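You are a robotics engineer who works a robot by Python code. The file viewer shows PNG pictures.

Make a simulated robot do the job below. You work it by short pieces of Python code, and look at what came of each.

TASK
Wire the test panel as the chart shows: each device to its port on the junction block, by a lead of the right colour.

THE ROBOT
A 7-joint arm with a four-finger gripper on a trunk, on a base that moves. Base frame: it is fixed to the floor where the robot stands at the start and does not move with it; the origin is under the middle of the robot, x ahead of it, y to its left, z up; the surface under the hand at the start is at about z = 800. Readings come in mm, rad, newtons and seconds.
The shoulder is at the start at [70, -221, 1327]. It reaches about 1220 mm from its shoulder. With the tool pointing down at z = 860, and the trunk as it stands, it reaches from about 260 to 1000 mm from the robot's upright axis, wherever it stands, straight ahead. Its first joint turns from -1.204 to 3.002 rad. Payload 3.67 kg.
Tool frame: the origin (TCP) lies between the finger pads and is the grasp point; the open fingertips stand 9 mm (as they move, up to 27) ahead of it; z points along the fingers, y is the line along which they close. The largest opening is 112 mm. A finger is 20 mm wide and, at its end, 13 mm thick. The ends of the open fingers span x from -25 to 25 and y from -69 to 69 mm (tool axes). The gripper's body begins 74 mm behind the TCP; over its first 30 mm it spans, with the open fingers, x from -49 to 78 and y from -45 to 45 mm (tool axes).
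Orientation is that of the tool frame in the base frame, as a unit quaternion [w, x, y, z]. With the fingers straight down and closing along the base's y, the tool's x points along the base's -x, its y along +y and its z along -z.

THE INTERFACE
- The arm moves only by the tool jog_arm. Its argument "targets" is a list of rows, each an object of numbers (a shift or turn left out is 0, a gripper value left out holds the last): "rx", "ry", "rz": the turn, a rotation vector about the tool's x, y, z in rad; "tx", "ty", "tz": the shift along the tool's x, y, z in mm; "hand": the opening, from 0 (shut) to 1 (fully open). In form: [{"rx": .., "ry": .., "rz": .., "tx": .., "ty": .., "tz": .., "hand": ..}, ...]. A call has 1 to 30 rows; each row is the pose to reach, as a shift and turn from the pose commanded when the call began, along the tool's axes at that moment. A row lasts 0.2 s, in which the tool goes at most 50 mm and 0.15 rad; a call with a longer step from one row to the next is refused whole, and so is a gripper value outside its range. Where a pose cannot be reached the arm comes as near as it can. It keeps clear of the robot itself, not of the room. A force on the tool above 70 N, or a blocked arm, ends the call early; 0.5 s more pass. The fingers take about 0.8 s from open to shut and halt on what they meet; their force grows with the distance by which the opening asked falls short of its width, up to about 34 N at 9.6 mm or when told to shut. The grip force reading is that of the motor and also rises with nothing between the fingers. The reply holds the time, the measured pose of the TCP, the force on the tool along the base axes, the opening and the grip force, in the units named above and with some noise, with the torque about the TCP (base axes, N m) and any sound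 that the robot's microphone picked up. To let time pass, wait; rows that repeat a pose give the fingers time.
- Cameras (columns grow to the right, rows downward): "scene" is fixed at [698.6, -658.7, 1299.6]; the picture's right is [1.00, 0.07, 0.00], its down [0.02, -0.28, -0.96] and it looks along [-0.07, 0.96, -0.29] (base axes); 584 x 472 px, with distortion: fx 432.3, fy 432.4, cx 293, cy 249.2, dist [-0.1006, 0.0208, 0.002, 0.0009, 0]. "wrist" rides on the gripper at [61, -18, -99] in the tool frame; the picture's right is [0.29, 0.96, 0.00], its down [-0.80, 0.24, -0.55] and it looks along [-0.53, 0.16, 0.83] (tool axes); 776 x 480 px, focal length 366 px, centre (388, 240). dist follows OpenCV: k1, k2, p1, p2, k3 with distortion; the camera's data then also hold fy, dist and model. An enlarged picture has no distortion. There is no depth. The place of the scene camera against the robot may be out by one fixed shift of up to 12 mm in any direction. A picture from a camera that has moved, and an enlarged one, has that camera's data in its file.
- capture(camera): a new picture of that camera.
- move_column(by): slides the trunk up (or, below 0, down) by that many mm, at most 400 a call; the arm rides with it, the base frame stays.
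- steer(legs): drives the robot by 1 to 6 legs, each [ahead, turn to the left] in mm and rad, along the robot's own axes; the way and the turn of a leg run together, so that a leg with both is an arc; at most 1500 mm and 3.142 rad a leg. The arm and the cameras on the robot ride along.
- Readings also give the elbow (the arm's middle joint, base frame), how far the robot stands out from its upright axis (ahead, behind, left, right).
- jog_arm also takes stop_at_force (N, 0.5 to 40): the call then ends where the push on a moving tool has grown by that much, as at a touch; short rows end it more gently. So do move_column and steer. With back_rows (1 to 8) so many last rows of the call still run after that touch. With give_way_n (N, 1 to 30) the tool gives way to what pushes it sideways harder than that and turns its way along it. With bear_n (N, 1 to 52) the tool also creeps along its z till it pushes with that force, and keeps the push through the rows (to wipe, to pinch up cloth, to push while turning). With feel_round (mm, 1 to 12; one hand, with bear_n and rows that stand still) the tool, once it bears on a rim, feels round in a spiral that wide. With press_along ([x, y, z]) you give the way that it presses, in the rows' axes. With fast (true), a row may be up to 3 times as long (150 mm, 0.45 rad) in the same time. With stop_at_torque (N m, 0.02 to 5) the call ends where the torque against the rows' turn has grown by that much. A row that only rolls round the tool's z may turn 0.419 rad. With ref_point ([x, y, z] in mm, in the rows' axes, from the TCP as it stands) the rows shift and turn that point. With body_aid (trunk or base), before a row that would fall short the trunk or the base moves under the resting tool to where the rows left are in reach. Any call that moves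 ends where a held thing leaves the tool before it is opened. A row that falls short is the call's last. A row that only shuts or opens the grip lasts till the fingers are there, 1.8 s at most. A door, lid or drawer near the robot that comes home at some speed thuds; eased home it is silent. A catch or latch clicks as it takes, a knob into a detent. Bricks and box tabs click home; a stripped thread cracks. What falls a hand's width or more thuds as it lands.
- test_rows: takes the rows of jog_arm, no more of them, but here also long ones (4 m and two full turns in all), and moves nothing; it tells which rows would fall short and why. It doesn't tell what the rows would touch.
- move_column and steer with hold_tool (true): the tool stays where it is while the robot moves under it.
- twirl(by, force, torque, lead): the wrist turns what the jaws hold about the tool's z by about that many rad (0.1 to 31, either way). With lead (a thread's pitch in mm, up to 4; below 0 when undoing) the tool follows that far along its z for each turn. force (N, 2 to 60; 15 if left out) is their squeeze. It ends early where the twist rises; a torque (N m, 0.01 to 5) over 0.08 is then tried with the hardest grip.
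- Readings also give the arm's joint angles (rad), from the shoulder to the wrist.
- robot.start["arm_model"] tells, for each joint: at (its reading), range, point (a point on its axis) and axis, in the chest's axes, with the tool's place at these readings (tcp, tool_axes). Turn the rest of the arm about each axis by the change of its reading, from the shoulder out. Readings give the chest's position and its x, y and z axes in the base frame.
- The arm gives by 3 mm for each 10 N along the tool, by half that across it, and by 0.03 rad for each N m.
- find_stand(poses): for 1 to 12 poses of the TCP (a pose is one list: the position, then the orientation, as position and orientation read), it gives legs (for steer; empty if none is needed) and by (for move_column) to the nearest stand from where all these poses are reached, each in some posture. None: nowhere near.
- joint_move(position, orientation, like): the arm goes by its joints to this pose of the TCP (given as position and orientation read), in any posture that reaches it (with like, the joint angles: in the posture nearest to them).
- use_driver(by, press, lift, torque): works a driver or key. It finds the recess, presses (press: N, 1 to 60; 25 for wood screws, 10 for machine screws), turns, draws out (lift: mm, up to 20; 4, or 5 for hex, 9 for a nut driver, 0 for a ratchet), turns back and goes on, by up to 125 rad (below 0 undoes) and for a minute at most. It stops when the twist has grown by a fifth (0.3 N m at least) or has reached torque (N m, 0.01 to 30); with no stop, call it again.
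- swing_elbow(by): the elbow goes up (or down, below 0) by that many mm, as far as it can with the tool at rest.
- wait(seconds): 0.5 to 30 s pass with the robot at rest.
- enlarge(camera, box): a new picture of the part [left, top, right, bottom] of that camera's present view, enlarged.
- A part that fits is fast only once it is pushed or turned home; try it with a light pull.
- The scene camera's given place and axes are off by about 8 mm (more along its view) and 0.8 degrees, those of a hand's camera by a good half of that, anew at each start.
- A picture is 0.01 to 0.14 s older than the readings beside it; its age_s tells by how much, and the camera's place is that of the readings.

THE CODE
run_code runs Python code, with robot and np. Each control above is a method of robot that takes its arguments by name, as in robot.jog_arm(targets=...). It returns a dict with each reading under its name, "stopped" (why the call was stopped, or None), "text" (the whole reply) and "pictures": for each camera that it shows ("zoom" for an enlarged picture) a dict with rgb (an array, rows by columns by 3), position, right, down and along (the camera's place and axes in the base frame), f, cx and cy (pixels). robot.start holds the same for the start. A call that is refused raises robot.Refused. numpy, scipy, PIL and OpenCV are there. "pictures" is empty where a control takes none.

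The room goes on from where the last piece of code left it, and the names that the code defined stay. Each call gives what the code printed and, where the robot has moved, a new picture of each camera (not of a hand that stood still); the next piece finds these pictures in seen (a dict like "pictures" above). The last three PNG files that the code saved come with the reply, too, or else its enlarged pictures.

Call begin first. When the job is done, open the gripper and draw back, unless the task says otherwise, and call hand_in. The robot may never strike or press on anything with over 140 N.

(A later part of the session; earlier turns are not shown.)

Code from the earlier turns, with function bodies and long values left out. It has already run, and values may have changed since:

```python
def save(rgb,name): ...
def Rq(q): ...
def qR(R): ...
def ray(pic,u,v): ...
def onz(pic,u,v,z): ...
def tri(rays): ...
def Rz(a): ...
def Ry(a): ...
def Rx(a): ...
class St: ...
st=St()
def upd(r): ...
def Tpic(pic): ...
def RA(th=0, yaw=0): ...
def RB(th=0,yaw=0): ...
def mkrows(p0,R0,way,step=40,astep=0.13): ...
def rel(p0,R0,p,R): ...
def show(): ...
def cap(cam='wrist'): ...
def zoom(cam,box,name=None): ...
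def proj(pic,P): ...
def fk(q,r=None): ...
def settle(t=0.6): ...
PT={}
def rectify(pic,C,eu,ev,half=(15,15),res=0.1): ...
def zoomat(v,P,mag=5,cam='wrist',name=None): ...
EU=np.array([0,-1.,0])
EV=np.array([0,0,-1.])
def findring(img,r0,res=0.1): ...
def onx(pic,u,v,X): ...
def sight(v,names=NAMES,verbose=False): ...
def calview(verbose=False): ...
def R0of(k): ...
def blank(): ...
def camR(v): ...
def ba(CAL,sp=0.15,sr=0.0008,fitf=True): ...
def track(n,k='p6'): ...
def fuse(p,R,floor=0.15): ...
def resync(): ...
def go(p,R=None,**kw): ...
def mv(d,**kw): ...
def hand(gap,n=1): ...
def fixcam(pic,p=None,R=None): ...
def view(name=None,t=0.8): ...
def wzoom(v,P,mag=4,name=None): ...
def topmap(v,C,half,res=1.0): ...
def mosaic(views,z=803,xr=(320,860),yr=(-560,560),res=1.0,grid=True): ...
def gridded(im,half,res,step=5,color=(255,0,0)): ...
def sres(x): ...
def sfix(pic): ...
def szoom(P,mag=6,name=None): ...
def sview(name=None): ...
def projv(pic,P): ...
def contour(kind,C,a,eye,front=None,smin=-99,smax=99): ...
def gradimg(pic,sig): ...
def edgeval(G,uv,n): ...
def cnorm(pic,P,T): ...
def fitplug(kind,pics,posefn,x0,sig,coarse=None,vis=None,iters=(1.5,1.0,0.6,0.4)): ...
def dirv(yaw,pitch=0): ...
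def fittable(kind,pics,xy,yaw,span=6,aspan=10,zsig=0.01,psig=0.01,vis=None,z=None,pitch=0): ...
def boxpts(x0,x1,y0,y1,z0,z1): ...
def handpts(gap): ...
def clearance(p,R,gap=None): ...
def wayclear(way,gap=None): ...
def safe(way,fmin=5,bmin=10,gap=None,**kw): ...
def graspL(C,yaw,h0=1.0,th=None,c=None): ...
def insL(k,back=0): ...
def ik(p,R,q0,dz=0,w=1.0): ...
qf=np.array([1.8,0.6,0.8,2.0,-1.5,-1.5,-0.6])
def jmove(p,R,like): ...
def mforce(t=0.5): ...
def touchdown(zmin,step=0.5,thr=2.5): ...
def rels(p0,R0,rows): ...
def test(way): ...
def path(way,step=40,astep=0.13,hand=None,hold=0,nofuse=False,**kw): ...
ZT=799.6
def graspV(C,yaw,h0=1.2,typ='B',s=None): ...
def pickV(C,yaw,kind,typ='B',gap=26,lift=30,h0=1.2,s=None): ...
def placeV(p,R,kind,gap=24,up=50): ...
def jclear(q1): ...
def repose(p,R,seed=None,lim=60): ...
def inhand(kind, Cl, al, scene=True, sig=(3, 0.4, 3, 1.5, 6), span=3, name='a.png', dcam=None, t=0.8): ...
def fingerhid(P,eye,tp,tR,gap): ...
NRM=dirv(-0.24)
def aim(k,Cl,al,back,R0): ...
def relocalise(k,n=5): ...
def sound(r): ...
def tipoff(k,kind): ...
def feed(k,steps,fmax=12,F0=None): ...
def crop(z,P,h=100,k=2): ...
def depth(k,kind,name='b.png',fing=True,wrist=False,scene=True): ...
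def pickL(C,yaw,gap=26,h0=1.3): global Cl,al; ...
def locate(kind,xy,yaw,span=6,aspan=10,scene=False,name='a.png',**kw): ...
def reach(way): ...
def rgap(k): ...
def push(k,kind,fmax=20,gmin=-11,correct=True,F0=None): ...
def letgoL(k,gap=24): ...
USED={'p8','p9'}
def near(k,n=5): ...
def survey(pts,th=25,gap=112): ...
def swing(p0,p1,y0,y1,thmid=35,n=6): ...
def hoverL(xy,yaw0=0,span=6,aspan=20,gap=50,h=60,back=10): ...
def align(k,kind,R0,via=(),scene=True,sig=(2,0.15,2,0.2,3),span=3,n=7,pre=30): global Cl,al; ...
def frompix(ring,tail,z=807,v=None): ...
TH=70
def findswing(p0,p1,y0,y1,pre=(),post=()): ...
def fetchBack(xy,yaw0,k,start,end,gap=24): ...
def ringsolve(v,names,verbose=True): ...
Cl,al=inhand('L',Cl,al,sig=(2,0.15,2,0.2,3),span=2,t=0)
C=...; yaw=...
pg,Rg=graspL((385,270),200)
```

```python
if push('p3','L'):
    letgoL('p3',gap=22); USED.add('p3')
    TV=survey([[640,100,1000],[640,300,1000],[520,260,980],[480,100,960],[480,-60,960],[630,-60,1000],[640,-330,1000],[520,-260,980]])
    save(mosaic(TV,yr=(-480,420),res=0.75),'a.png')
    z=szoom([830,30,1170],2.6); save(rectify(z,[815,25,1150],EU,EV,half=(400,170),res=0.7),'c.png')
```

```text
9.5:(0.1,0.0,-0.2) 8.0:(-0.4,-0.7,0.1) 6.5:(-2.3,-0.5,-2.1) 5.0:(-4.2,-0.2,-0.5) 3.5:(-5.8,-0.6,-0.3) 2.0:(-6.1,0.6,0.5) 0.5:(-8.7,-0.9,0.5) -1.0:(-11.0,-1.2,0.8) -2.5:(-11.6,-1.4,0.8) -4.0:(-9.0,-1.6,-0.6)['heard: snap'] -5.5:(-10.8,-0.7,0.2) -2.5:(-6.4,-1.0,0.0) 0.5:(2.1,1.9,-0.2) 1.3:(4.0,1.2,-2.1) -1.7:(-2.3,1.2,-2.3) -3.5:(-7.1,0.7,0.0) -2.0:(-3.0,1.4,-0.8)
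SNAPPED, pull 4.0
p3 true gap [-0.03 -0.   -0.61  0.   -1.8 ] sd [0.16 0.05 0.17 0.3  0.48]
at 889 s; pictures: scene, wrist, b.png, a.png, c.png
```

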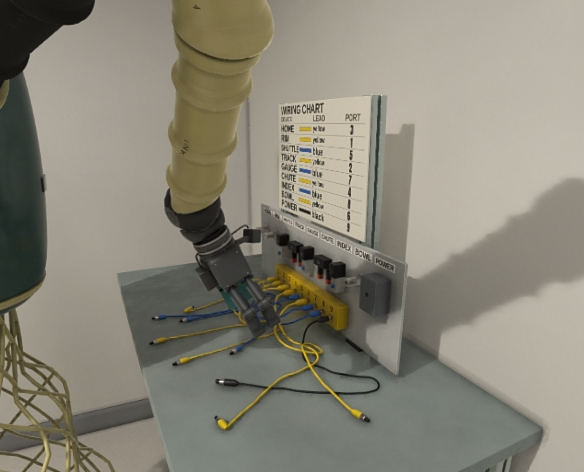

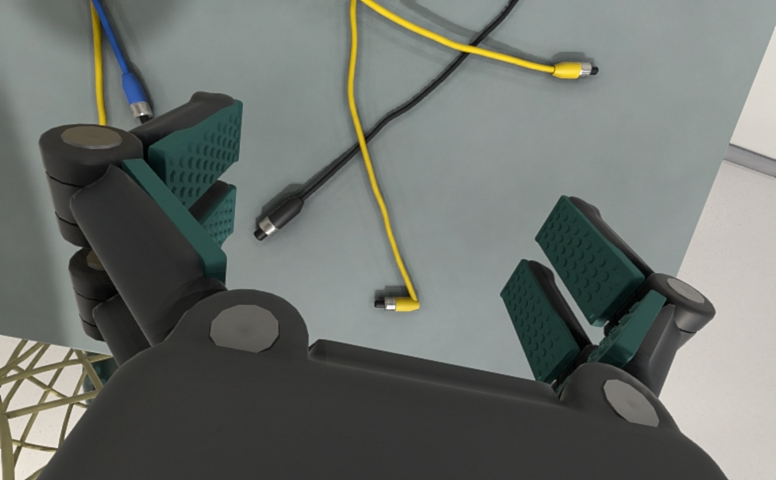

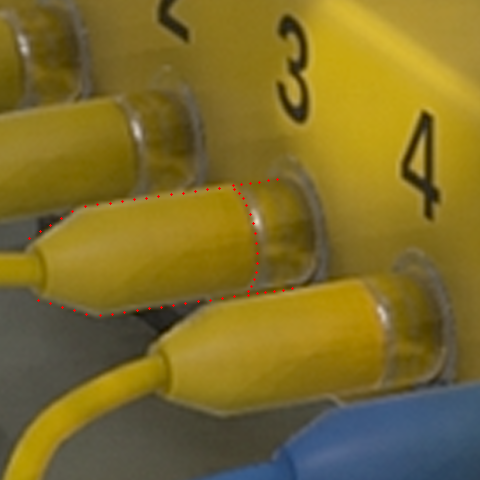

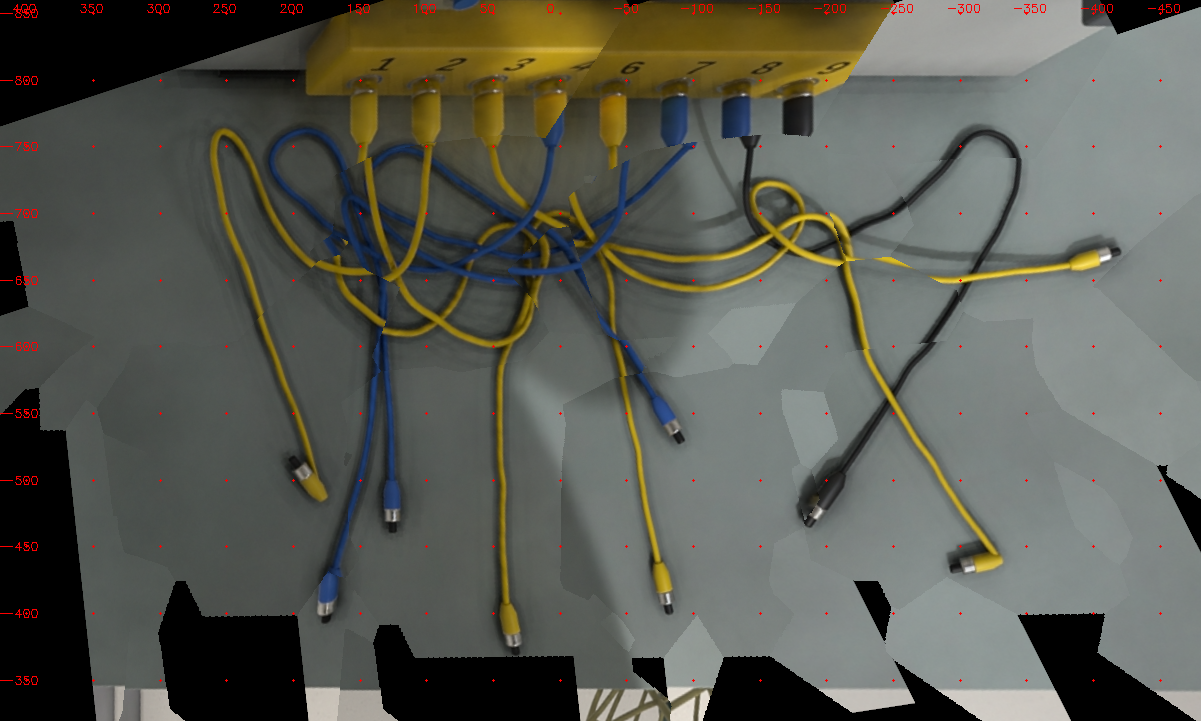

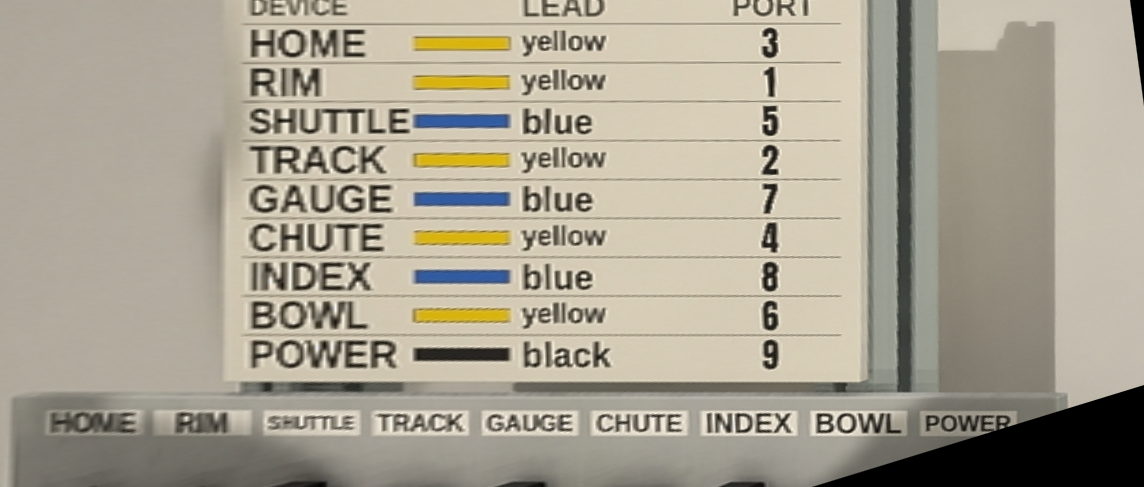

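```python
if safe([([540,0,980],RA(0,0)),([560,205,910],RB(0,-165))],gap=80):
    v=view(); show()
    z=wzoom(v,[540,195,805],2); save(mosaic([v],z=803,xr=(460,660),yr=(110,310),res=0.3),'a.png')
```

```text
p [560.59 205.77 910.9 ] z [ 0.  0. -1.] x [0.97 0.26 0.  ] F [-0.26  0.15  1.1 ] gap 79.8 gf 0.1 q [ 1.84 -0.04  0.93  1.81  1.72  0.88  1.45] t 892.5
at 893 s; pictures: scene, wrist, a.png
```

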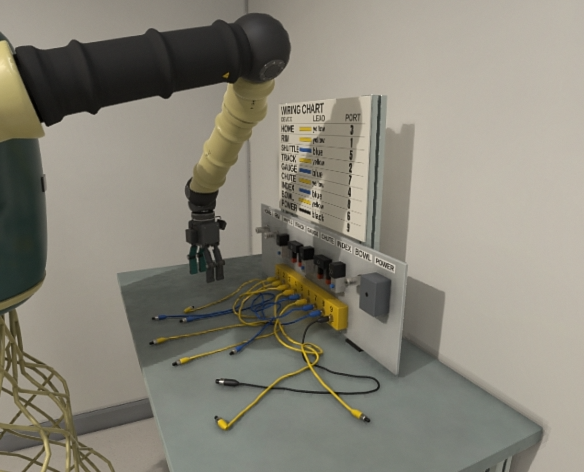

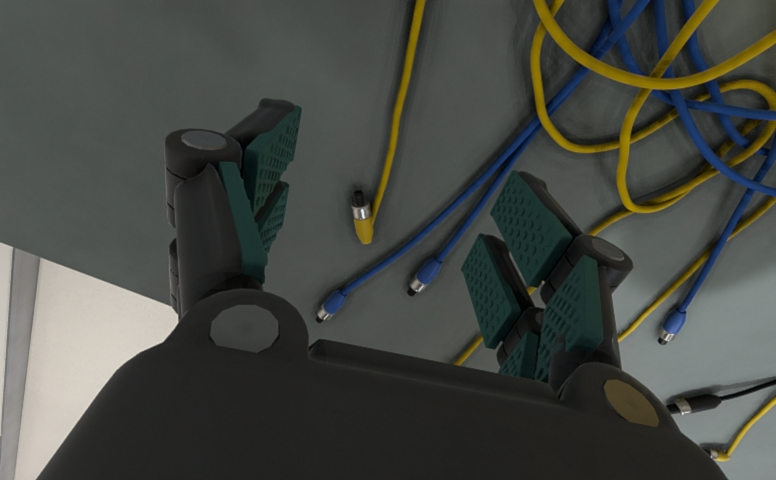

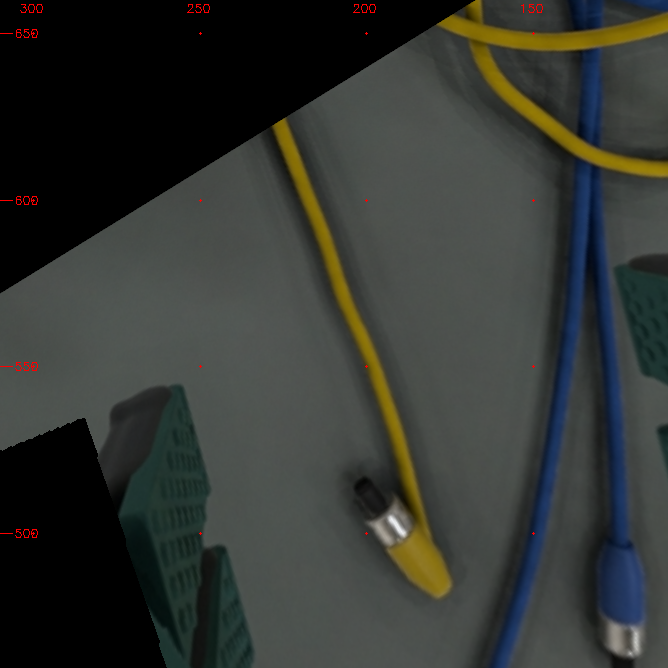

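```python
R=RB(0,-160); p=np.array([570,207.5,ZT+27+0.6])
safe([(p+[0,0,30],R)],gap=20,hold=2); settle(0.5); F0=mforce()
go(p+[0,0,6],R,step=8,nofuse=True); go(p,R,step=2,nofuse=True,stop_at_force=4); print(mforce()-F0)
hand(1.0,3); print(mforce()-F0,st.gap,st.r['grasp_force'])
if st.gap>2.5:
    safe([(p+[0,0,70],R),([570,270,897],RB(0,-120))],step=12,astep=0.08,fmin=0,stop_at_force=4); show()
z=szoom([550,240,830],5,'b.png')
```

```text
[ 0.6  -0.4  -0.08]
[0.23 0.12 0.07] 3.6 34.0
p [570.92 271.06 897.6 ] z [-0.  0. -1.] x [0.5  0.86 0.  ] F [ 0.79 -0.23 -0.4 ] gap 3.6 gf 33.6 q [ 1.75 -0.12  1.    1.66  1.72  0.97  0.64] t 904.5
at 905 s; pictures: scene, wrist, b.png
```

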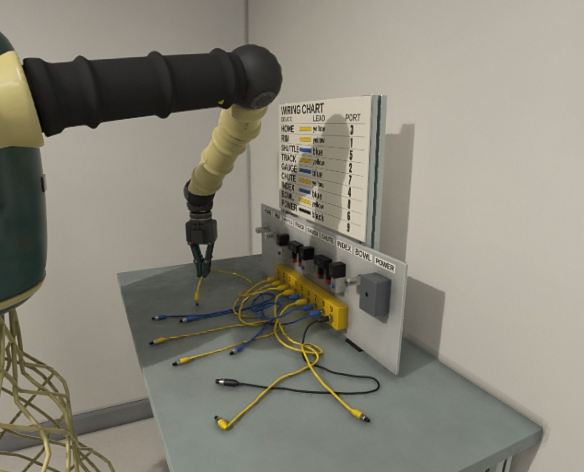

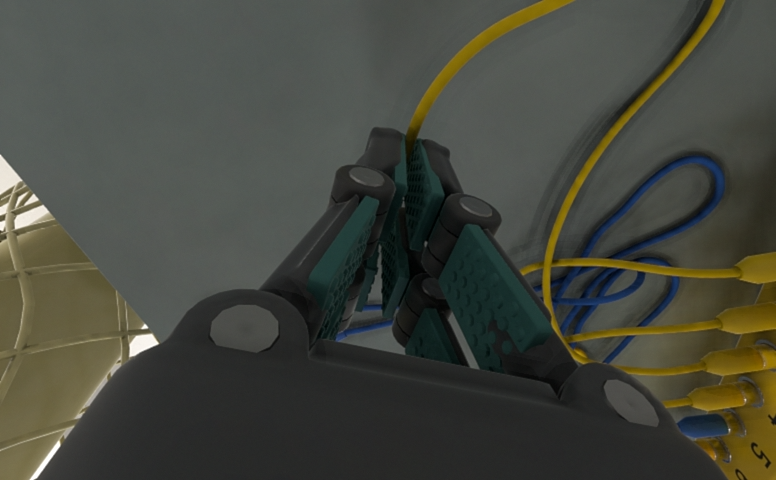

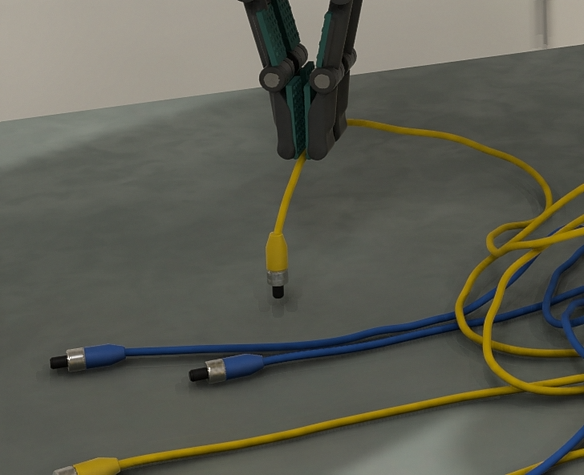

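```python
R=RB(0,-120)
safe([([585,297,870],R),([605,332,832],R)],step=8,fmin=0,stop_at_force=4)
hand(24,3); settle(0.5); mv([0,0,80],step=15); hand(80,3); mv([-30,-50,0])
```

```text
at 914 s; pictures: scene, wrist
```

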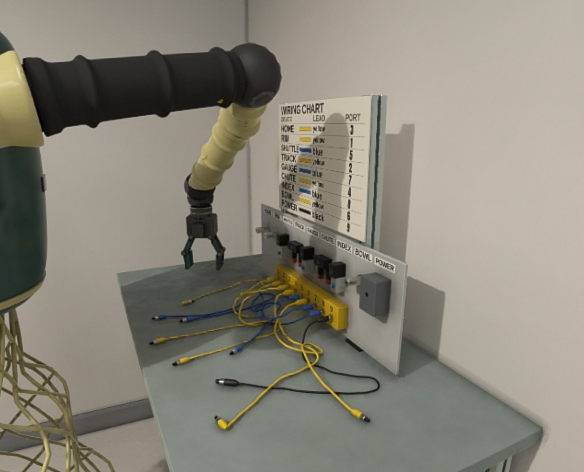

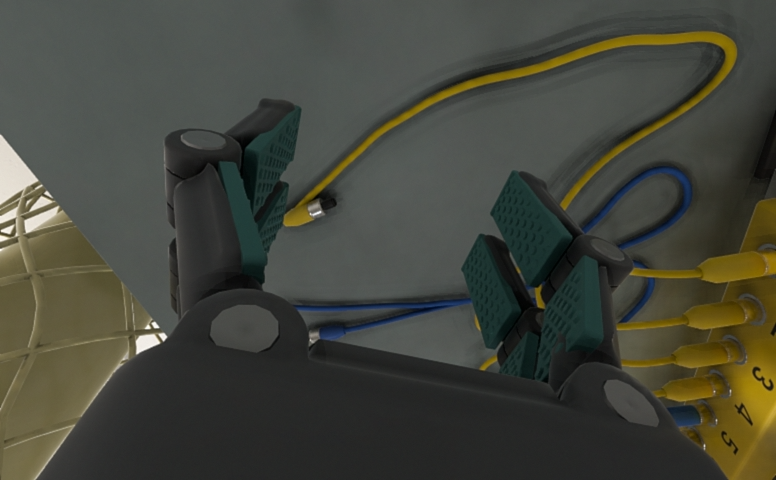

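```python
xy,y=frompix((323,207),(284,221),z=806); print(xy,y)
p,R=graspV(xy,y,s=10)
if safe([(st.cp,RB(0,-60)),(p+[0,0,70],R)],gap=70):
    C,yaw=locate('S',xy,y,span=5,aspan=17); show()
    save(mosaic([st.lastv],z=803,xr=(C[0]-70,C[0]+90),yr=(C[1]-80,C[1]+80),res=0.3),'b.png')
```

```text
[520.   243.15] 8.056579090468478
plug [520.89 244.26   9.96 805.7    0.  ] sd [0.06 0.06 0.23 0.01 0.01] GOOD
p [510.43 241.89 898.1 ] z [ 0.01  0.   -1.  ] x [-0.99 -0.14 -0.01] F [ 1.18 -0.56  0.2 ] gap 69.9 gf 0.1 q [ 1.71 -0.05  1.04  1.83  1.57  1.02 -1.44] t 919.0
Traceback (most recent call last):
  File "code86", line 5, in <module>
    save(mosaic([st.lastv],z=803,xr=(C[0]-70,C[0]+90),yr=(C[1]-80,C[1]+80),res=0.3),'b.png')
         ~~~~~~^^^^^^^^^^^^^^^^^^^^^^^^^^^^^^^^^^^^^^^^^^^^^^^^^^^^^^^^^^^^^^^^^^^^
  File "code20", line 15, in mosaic
    for x in range(int(np.ceil(xr[0]/50))*50,xr[1],50):
             ~~~~~^^^^^^^^^^^^^^^^^^^^^^^^^^^^^^^^^^^^
TypeError: 'numpy.float64' object cannot be interpreted as an integer
at 919 s; pictures: scene, wrist, a.png
```

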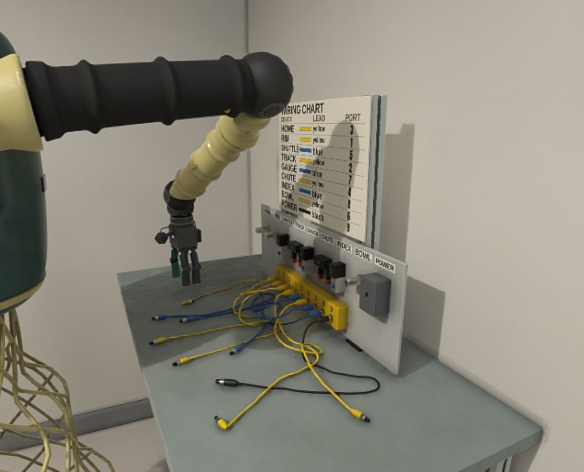

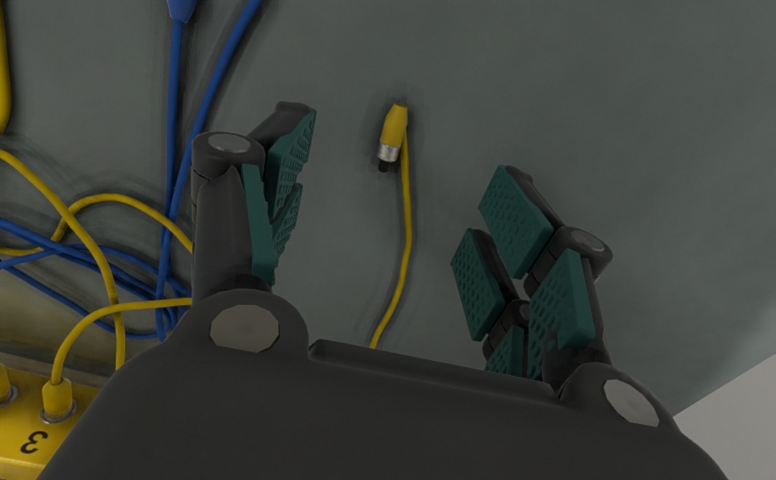

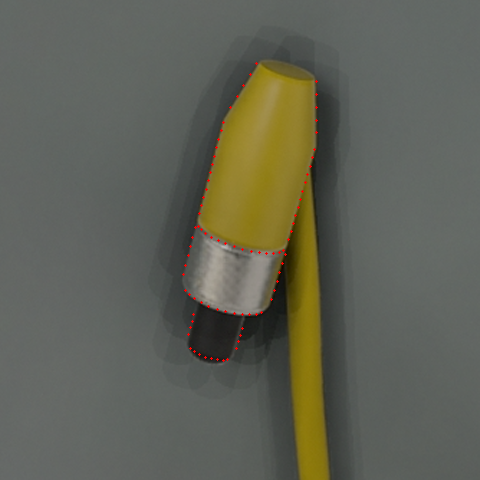

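```python
p,R=graspV(C,yaw,s=-16,h0=8)
safe([(p+[0,0,25],R)],gap=18,hold=2); settle(0.5); go(p,R,step=6,nofuse=True)
print(touchdown(ZT+27+3.5,step=0.7,thr=1.2)); print('tip height',st.cp[2]-27-ZT)
hand(4,3); print(mforce(),st.gap,st.r['grasp_force'])
mv([0,0,2.5],nofuse=True)
tail=C-31*dirv(yaw); h=st.cp[2]
way=[(np.r_[(tail+47*dirv(a))[:2],h],RB(0,a)) for a in np.linspace(yaw,-140,12)[1:]]
safe(way,step=10,astep=0.1,fmin=0,stop_at_force=5); show()
z=szoom(tail,6,'b.png')
```

```text
[(np.float64(833.9), np.float64(835.2), np.float64(-0.2)), (np.float64(833.2), np.float64(833.9), np.float64(0.1)), (np.float64(832.5), np.float64(831.7), np.float64(0.7)), (np.float64(831.8), np.float64(831.7), np.float64(0.2)), (np.float64(831.1), np.float64(832.3), np.float64(1.2)), (np.float64(830.4), np.float64(832.3), np.float64(0.9)), (np.float64(829.7), np.float64(832.0), np.float64(2.5))]
tip height 3.0999999999996817
[-0.03  0.06  3.51] 11.7 20.4
p [453.74 209.5  831.4 ] z [-0.  0. -1.] x [ 0.77  0.64 -0.  ] F [-0.36 -0.02  0.3 ] gap 11.7 gf 20.5 q [1.55 0.01 1.05 1.93 1.35 1.09 1.28] t 938.4
at 938 s; pictures: scene, wrist, b.png
```

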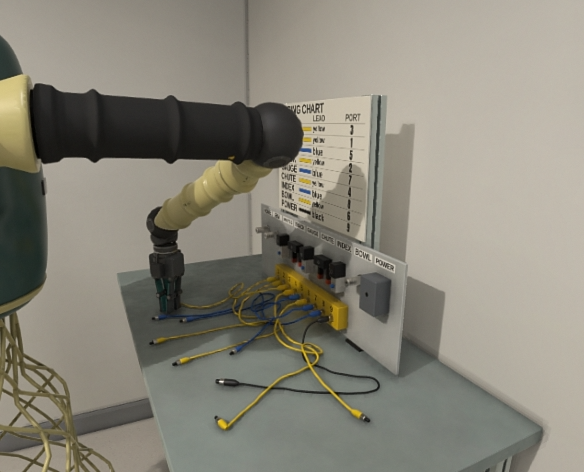

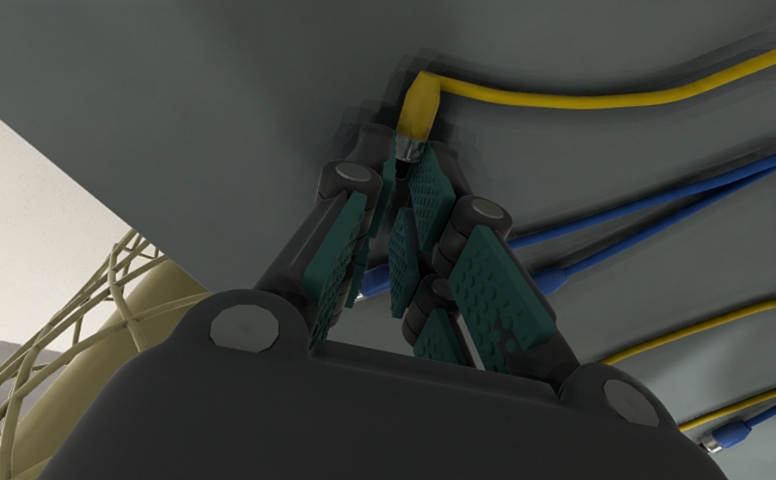

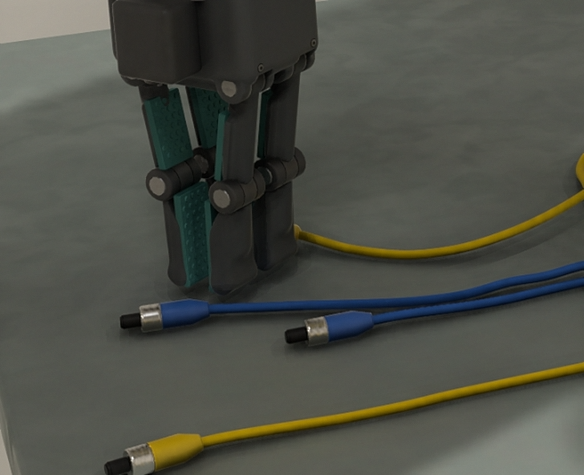

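```python
way=[(np.r_[(tail+47*dirv(a))[:2],h],RB(0,a)) for a in (-160,-180,-200,-220)]
way+=[(way[-1][0]+45*dirv(-215),RB(0,-205))]
safe(way,step=10,astep=0.1,fmin=0,stop_at_force=5); show()
mv([0,0,-2.0],nofuse=True); Cg=st.cp-16*dirv(-205); hand(24,3); settle(0.5); mv([0,0,70],step=15); hand(70,3)
mv(-40*dirv(-205))
```

```text
p [418.24 295.   830.8 ] z [ 0.  0. -1.] x [ 0.91 -0.42  0.  ] F [-0.33  0.42 -0.4 ] gap 11.7 gf 20.0 q [ 1.44 -0.12  1.16  1.82  1.33  1.23  2.45] t 943.9
at 949 s; pictures: scene, wrist
```

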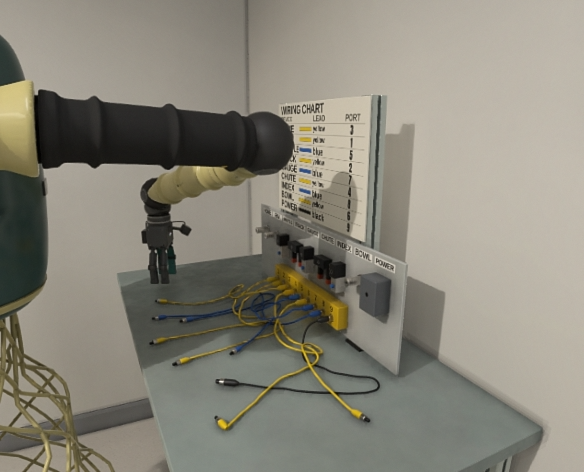

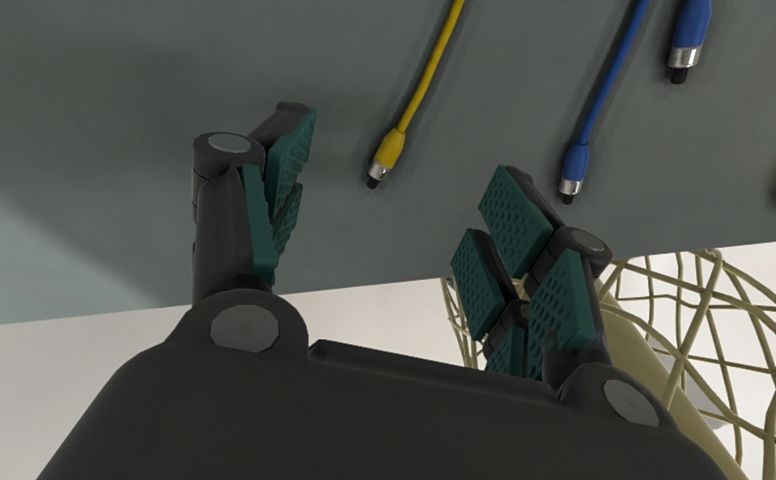

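```python
def pickS(C,yaw,kind='S',gap=23,s=None):
    global Cl,al
    if not pickV(C,yaw,kind,gap=gap,lift=0,s=s): return False
    Cl=st.cR.T@(C-st.cp); al=st.cR.T@dirv(yaw)
    mv([0,0,30],step=10); print('lifted',mforce(),st.gap)
    return abs(st.gap-(11.5 if kind=='S' else 13.9))<1.3
def carryS(k,yaw,mid):
    mid=np.array(mid,float); end=np.array([665,PT[k][1],1003.]); way=[(st.cp+[0,0,50],None),(mid,None)]
    n=int(np.ceil(abs(yaw)/60))
    for t in np.linspace(0,1,n+1)[1:]: way.append((mid+(end-mid)*t,RB(0,yaw*(1-t))))
    ok=safe(way,step=25,astep=0.12,stop_at_force=4); show(); return ok
xy,y=frompix((377,177),(400,130),z=806); print(xy,y)
C,yaw=locate('S',xy,y-360,span=4)
if st.good and pickS(C,yaw) and carryS('HOME',yaw,[560,270,990]):
    align('HOME','S',RB(0,-0.24),n=3)
z=szoom([700,250,920],3,'b.png')
```

```text
[431.7  289.45] 146.4955014786403
plug [ 432.51  288.33 -215.03  805.7     0.  ] sd [0.06 0.06 0.22 0.01 0.01] GOOD
down F [-0.09  0.05  0.1 ] [0.27 0.03 0.21]
gap 11.7 gf 34.0 F [0.   0.15 0.07]
lifted [-0.01  0.22 -0.38] 11.7
p [ 665.58  327.02 1002.9 ] z [ 0. -0. -1.] x [-1. -0. -0.] F [-0.11  0.41  0.5 ] gap 11.7 gf 33.7 q [ 1.6  -0.09  1.39  1.4   1.63  1.4  -1.66] t 972.1
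  ring RIM [-0.18 -0.12] 3.85 0.05 True
  pose corr [-0.08 -0.13 -0.01 -0.    0.01 -0.03] sd [0.61 0.33 0.75 1.49 1.5  1.49] n 1
inhand d(along,left,up,yaw,pitch) [ 0.7   0.26 -0.16 -0.13 -0.81] sd [0.14 0.08 0.19 0.2  0.55]
Cl [-29.7    0.26  22.26] al [-1.   -0.    0.01] tip off [-5.12  0.39 -0.27] axis [ 1.   -0.01 -0.01]
at 976 s; pictures: scene, wrist, a.png, b.png
```

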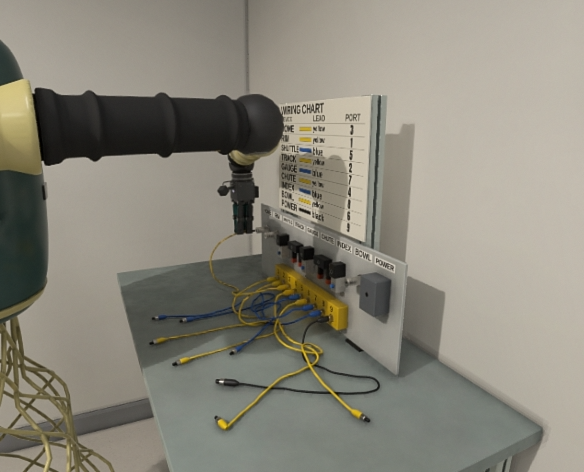

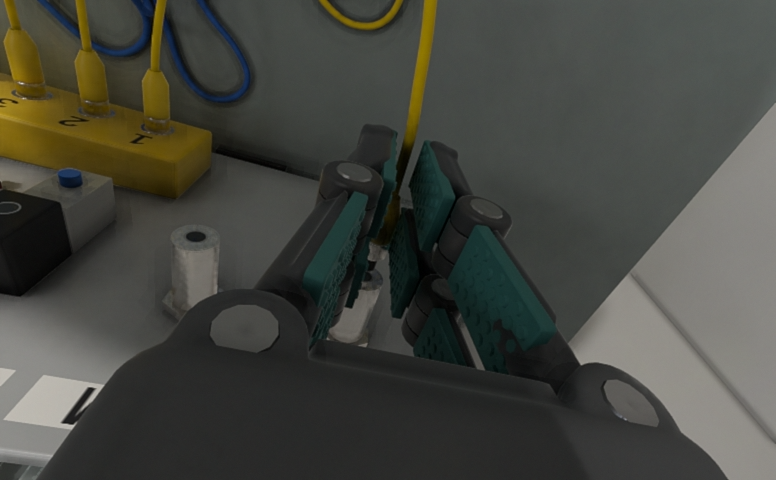

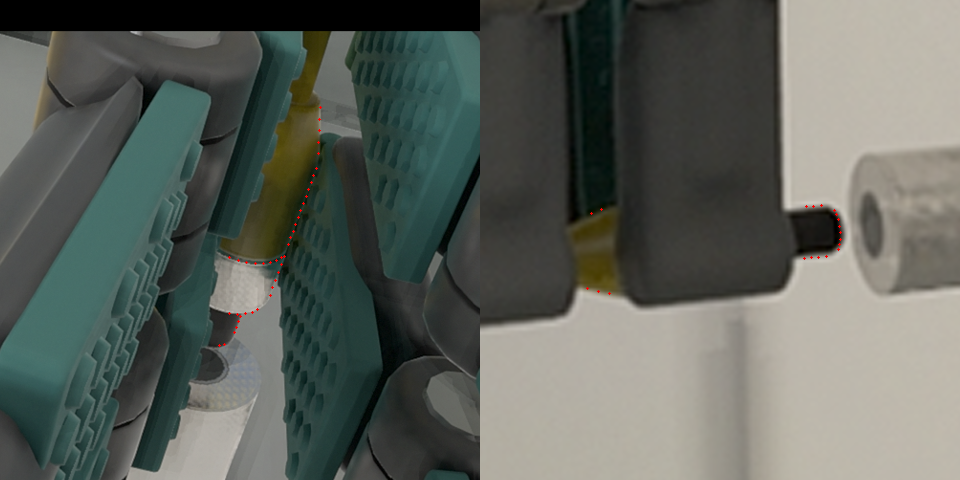

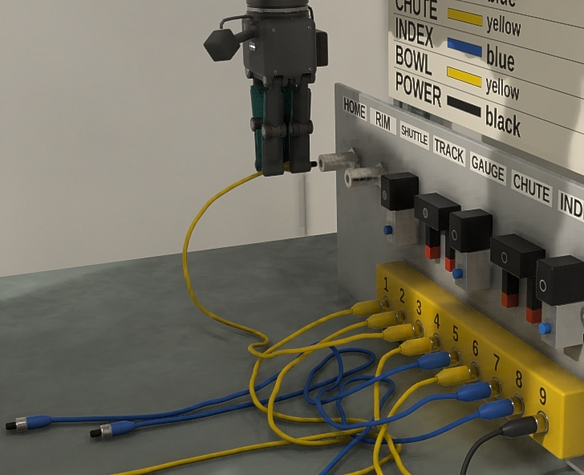

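```python
def push(k,kind,fmax=20,gmin=-7,correct=True,F0=None,ds=1.0,K=4.5):
    if correct:
        o=tipoff(k,kind); o-=(o@NRM)*NRM; mv(-o,nofuse=True)
    if F0 is None: st.F0=mforce(1.0)
    log=[]; snapped=False
    def step(d):
        r=mv(NRM*d,nofuse=True,step=2.5); s=sound(r); F=mforce(0.5)-st.F0; s+=sound(st.r)
        log.append('%.1f:(%.1f,%.1f,%.1f)%s'%(rgap(k),*F,s if s else '')); return F,s,r['stopped']
    if rgap(k)>9.3: step(rgap(k)-9.2)
    while rgap(k)>gmin:
        F,s,stp=step(ds)
        if any('snap' in x or 'click' in x for x in s): snapped=True; break
        if stp or -F[0]>fmax or np.hypot(F[1],F[2])>10 or (rgap(k)>4 and -F[0]>9): break
    if snapped:
        F,s,stp=step(0.8)
        for i in range(10):
            F,s,stp=step(-float(np.clip((4.3-F[0])/K,0.4,2)))
            if F[0]>3.2 or rgap(k)>3.5: break
        st.pull=F[0]
        for i in range(6):
            F,s,stp=step(float(np.clip((F[0]+7)/K,0.5,2)))
            if F[0]<-5.5: break
        step(-0.8)
    print(' '.join(log)); print('SNAPPED, pull %.1f'%st.pull if snapped else 'NO SNAP'); return snapped
def letgoS(k,kind='S',gap=24):
    hand(gap,3); settle(0.5); mv([-3,0,12],step=6,nofuse=True); mv([-12,0,30],step=12); hand(45,2); depth(k,kind,wrist=True); USED.add(k)
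if push('HOME','S'): letgoS('HOME')
```

```text
9.2:(-0.3,-0.1,-0.3) 8.2:(0.0,1.2,-1.0) 7.2:(-1.4,1.5,-2.1) 6.2:(-2.0,1.8,-1.8) 5.2:(-3.1,1.5,-1.9) 4.2:(-4.7,2.2,-2.3) 3.2:(-6.1,0.7,-2.4) 2.2:(-7.4,-0.4,-2.0) 1.2:(-8.4,0.1,-2.4) 0.2:(-9.4,-0.2,-2.0) -0.8:(-10.7,0.5,-0.6) -1.8:(-8.7,0.6,-2.3) -2.8:(-8.8,0.2,-2.4)['heard: snap'] -3.6:(-8.9,0.6,-2.2) -1.6:(-4.4,1.7,-2.7) 0.3:(2.0,2.9,-2.3) 0.8:(2.0,2.9,-2.0) 1.4:(3.6,3.1,-2.4) -0.6:(0.5,2.9,-2.3) -2.3:(-3.8,2.2,-2.1) -3.0:(-5.5,2.4,-2.6) -2.2:(-4.0,2.1,-2.6)
SNAPPED, pull 3.6
HOME true gap [-0.12 -0.21 -0.11  0.57 -1.08] sd [0.09 0.09 0.16 0.32 0.57]
at 1003 s; pictures: scene, wrist, b.png
```

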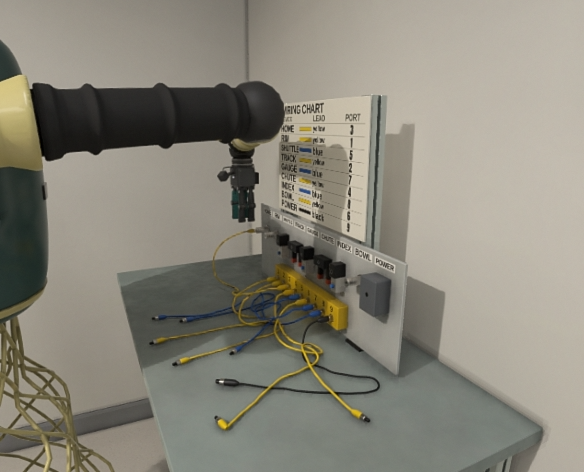

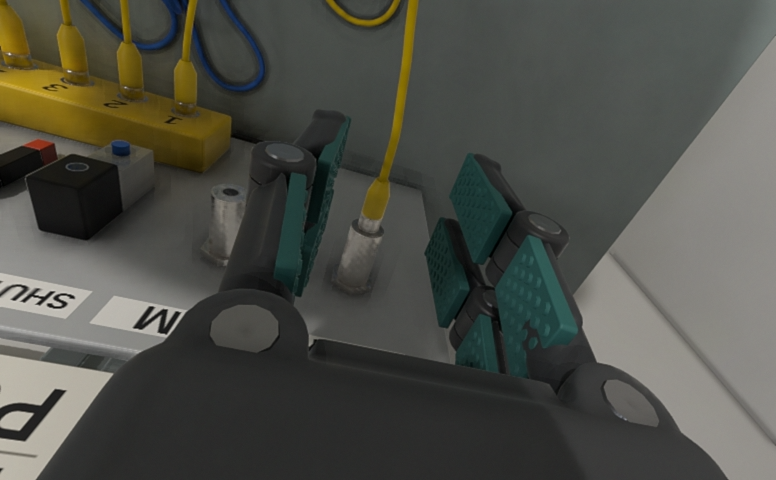

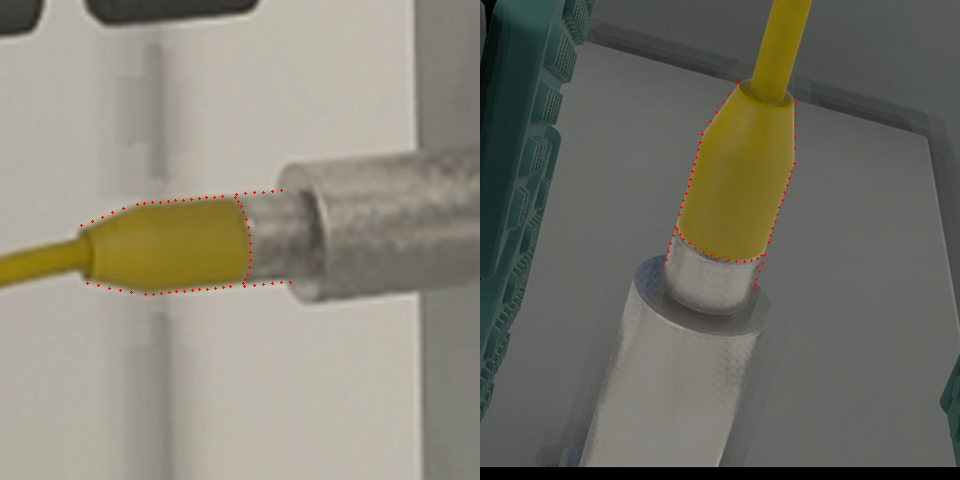

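```python
def hoverS(xy,yaw0,kind='S',span=8,aspan=17,h=65):
    p,R=graspV(xy,yaw0); top=np.array([min(max(p[0],500),580),p[1],1040.])
    cur=st.cp.copy(); cur[2]=max(cur[2],1040); a=np.array([min(cur[0],640),cur[1],cur[2]])
    y0=np.degrees(np.arctan2(-st.cR[1,0],-st.cR[0,0])); y0=y0-360 if y0>100 else y0
    way=[(cur,None),(a,None),((a+top)/2,RB(0,(y0+yaw0)/2)),(top,R),(p+[0,0,h],R)]
    if not safe(way,gap=60): return None
    show(); return locate(kind,xy,yaw0,span=span,aspan=aspan)
def doS(k,xy,yaw0,mid,kind='S',n=4):
    res=hoverS(xy,yaw0,kind)
    if res is None or not st.good: return False
    C,yaw=res
    return pickS(C,yaw,kind,gap=23 if kind=='S' else 25) and carryS(k,yaw,mid) and align(k,kind,RB(0,-0.24),n=n)
print(doS('RIM',(376,34),-170,[560,110,980]))
z=szoom([680,150,900],3,'b.png')
```

```text
p [403.63  37.51 893.4 ] z [-0. -0. -1.] x [ 0.98  0.18 -0.  ] F [0.29 0.3  1.3 ] gap 60.3 gf 0.1 q [1.59 0.37 1.09 2.33 1.24 1.22 1.84] t 1010.2
plug [ 379.69   37.18 -168.92  805.7     0.  ] sd [0.05 0.06 0.23 0.01 0.01] GOOD
down F [-0.04  0.33 -0.04] [-0.25  0.18 -0.18]
gap 11.8 gf 33.3 F [ 0.07 -0.33  0.34]
lifted [ 0.31  0.34 -0.26] 11.8
p [ 664.75  251.18 1002.9 ] z [-0.  0. -1.] x [-1. -0.  0.] F [ 0.3  -0.29  0.3 ] gap 11.8 gf 34.3 q [ 1.64  0.05  1.33  1.56  1.65  1.34 -1.65] t 1035.2
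  ring SHUTTLE [-0.96 -0.17] 3.84 0.05 True
  ring TRACK [-0.99 -0.21] 3.83 0.05 True
  pose corr [-0.04 -0.92 -0.11  0.15  0.03 -0.15] sd [0.29 0.16 0.33 1.3  1.49 1.22] n 2
inhand d(along,left,up,yaw,pitch) [ 1.21  0.28 -0.03 -0.15 -1.09] sd [0.14 0.08 0.18 0.21 0.54]
Cl [-30.21   0.28  22.13] al [-1.   -0.    0.02] tip off [-4.88 -0.97 -0.29] axis [ 1.   -0.01 -0.02]
True
at 1039 s; pictures: scene, wrist, a.png, b.png
```

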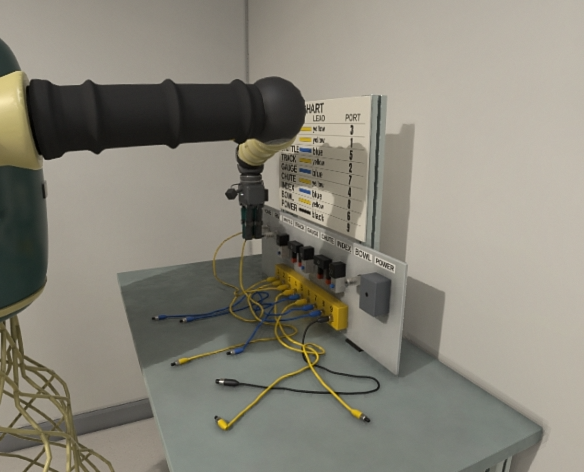

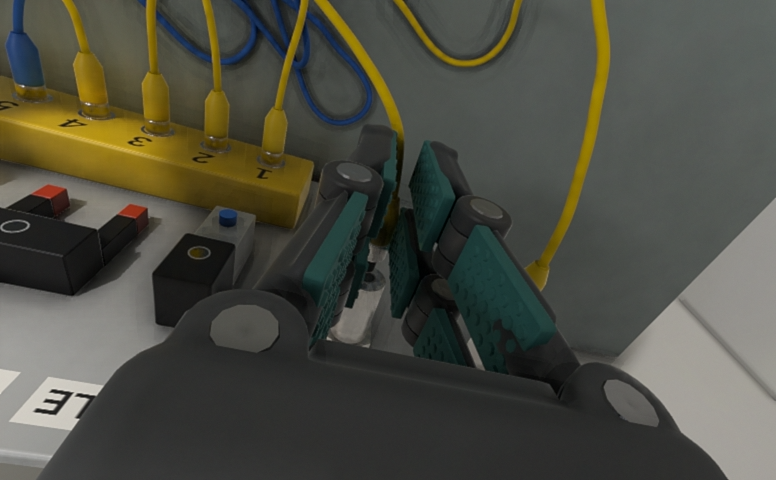

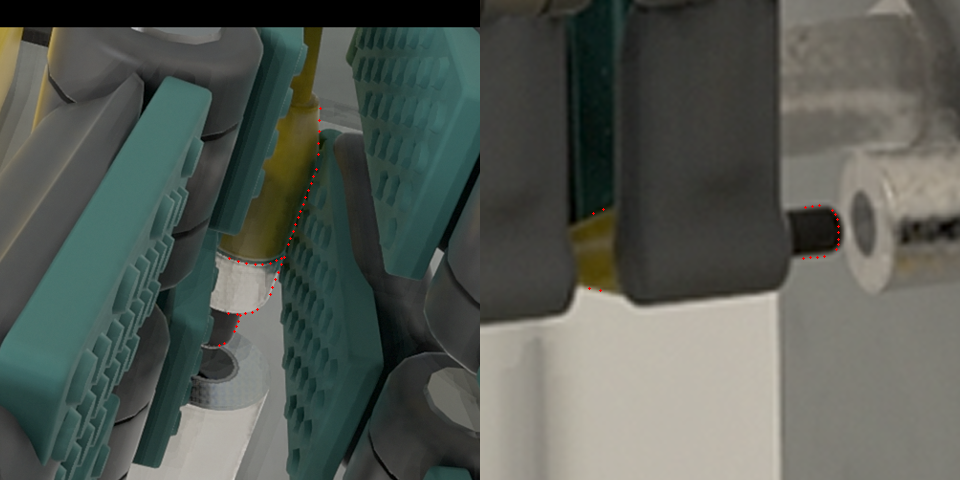

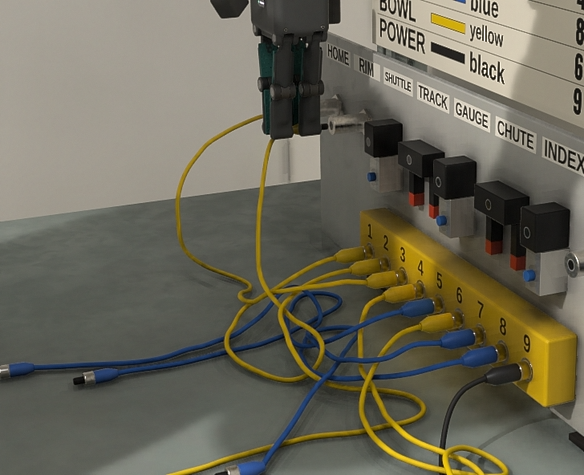

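```python
if push('RIM','S'):
    letgoS('RIM')
    path([([620,240,1050],RB(0,0)),([560,180,1050],RB(0,-90)),([560,140,1050],RA(0,0))])
    TV=survey([[520,140,1020],[520,-60,1020],[620,-20,1060]])
    save(mosaic(TV,yr=(-330,330),res=0.75),'a.png')
```

```text
9.2:(0.1,-0.5,-0.7) 8.2:(-0.4,-1.4,-0.7) 7.2:(-1.4,-2.0,0.1) 6.2:(-2.9,-1.7,-1.6) 5.2:(-3.7,-2.2,0.6) 4.2:(-3.6,-2.3,0.6) 3.2:(-6.1,-3.3,0.9) 2.2:(-7.4,-4.6,0.6) 1.2:(-9.1,-3.9,0.9) 0.2:(-9.9,-3.8,0.7) -0.8:(-10.8,-5.8,0.6) -1.8:(-9.1,-4.6,0.5) -2.8:(-9.1,-4.1,0.8) -3.8:(-9.0,-4.6,0.8)['heard: snap'] -4.6:(-8.8,-4.7,0.8) -2.6:(-5.4,-5.1,0.4) -0.6:(-2.3,-3.3,-0.3) 0.9:(2.8,-1.9,0.0) 1.3:(3.0,-2.1,0.2) 1.7:(2.9,-2.3,0.2) 2.1:(5.2,-2.7,0.6) 0.1:(2.2,-1.6,1.1) -1.9:(-3.0,-2.7,1.1) -2.8:(-6.7,-4.6,1.1) -2.0:(-3.5,-3.1,0.6)
SNAPPED, pull 5.2
RIM true gap [-0.71 -0.03  0.03  0.21 -0.12] sd [0.09 0.05 0.16 0.2  0.55]
at 1081 s; pictures: scene, wrist, b.png, a.png
```

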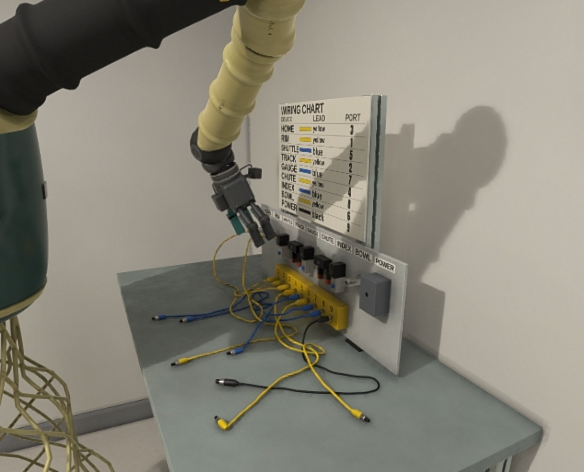

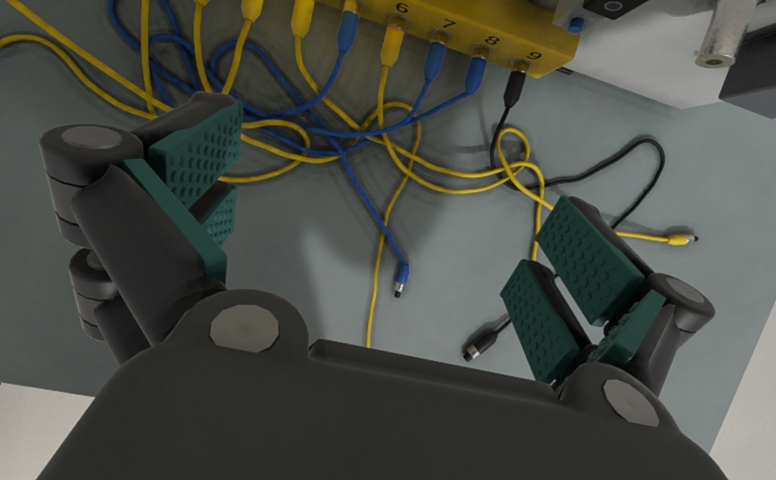

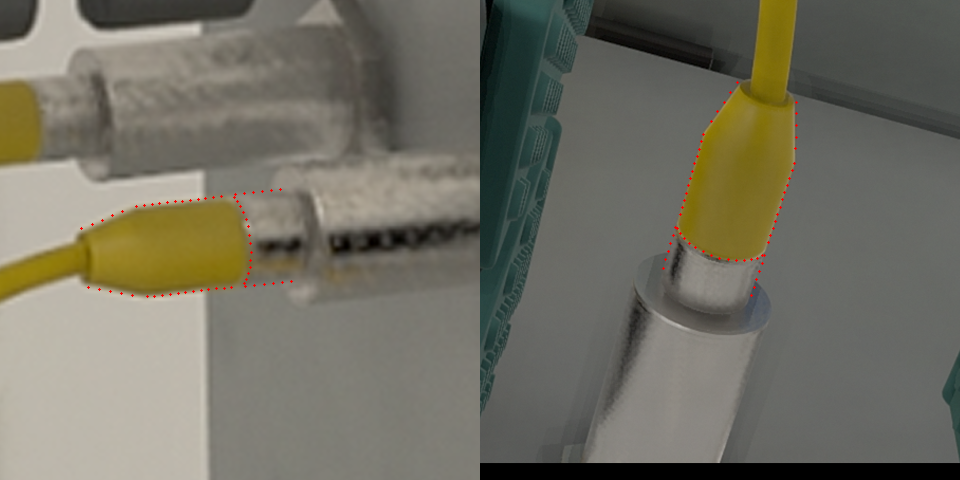

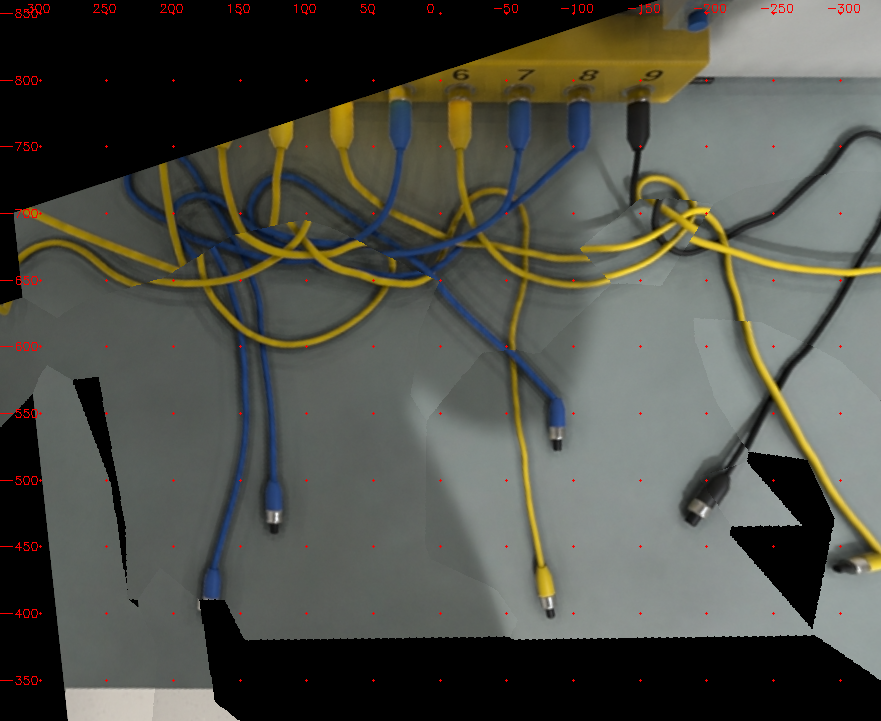

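```python
def doS(k,xy,yaw0,mid,kind='S',n=4,gap=None):
    res=hoverS(xy,yaw0,kind)
    if res is None or not st.good: return False
    C,yaw=res
    return pickS(C,yaw,kind,gap=gap or (22 if kind=='S' else 25)) and carryS(k,yaw,mid) and align(k,kind,RB(0,-0.24),n=n)
path([([580,0,1060],RA(0,0))])
print(doS('SHUTTLE',(468,125),-180,[580,130,980],gap=20))
z=szoom([680,120,900],3,'b.png')
```

```text
p [496.17 125.19 893.1 ] z [-0.  0. -1.] x [ 1.  0. -0.] F [0.25 0.43 0.1 ] gap 59.9 gf 0.0 q [1.81 0.12 0.94 2.06 1.51 0.93 1.89] t 1086.5
plug [ 470.35  125.71 -179.32  805.7     0.  ] sd [0.06 0.06 0.22 0.01 0.01] GOOD
down F [-0.19  0.37  0.14] [-1.06 -0.65  5.13]
pressing on something
False
at 1092 s; pictures: scene, wrist, a.png, b.png
```

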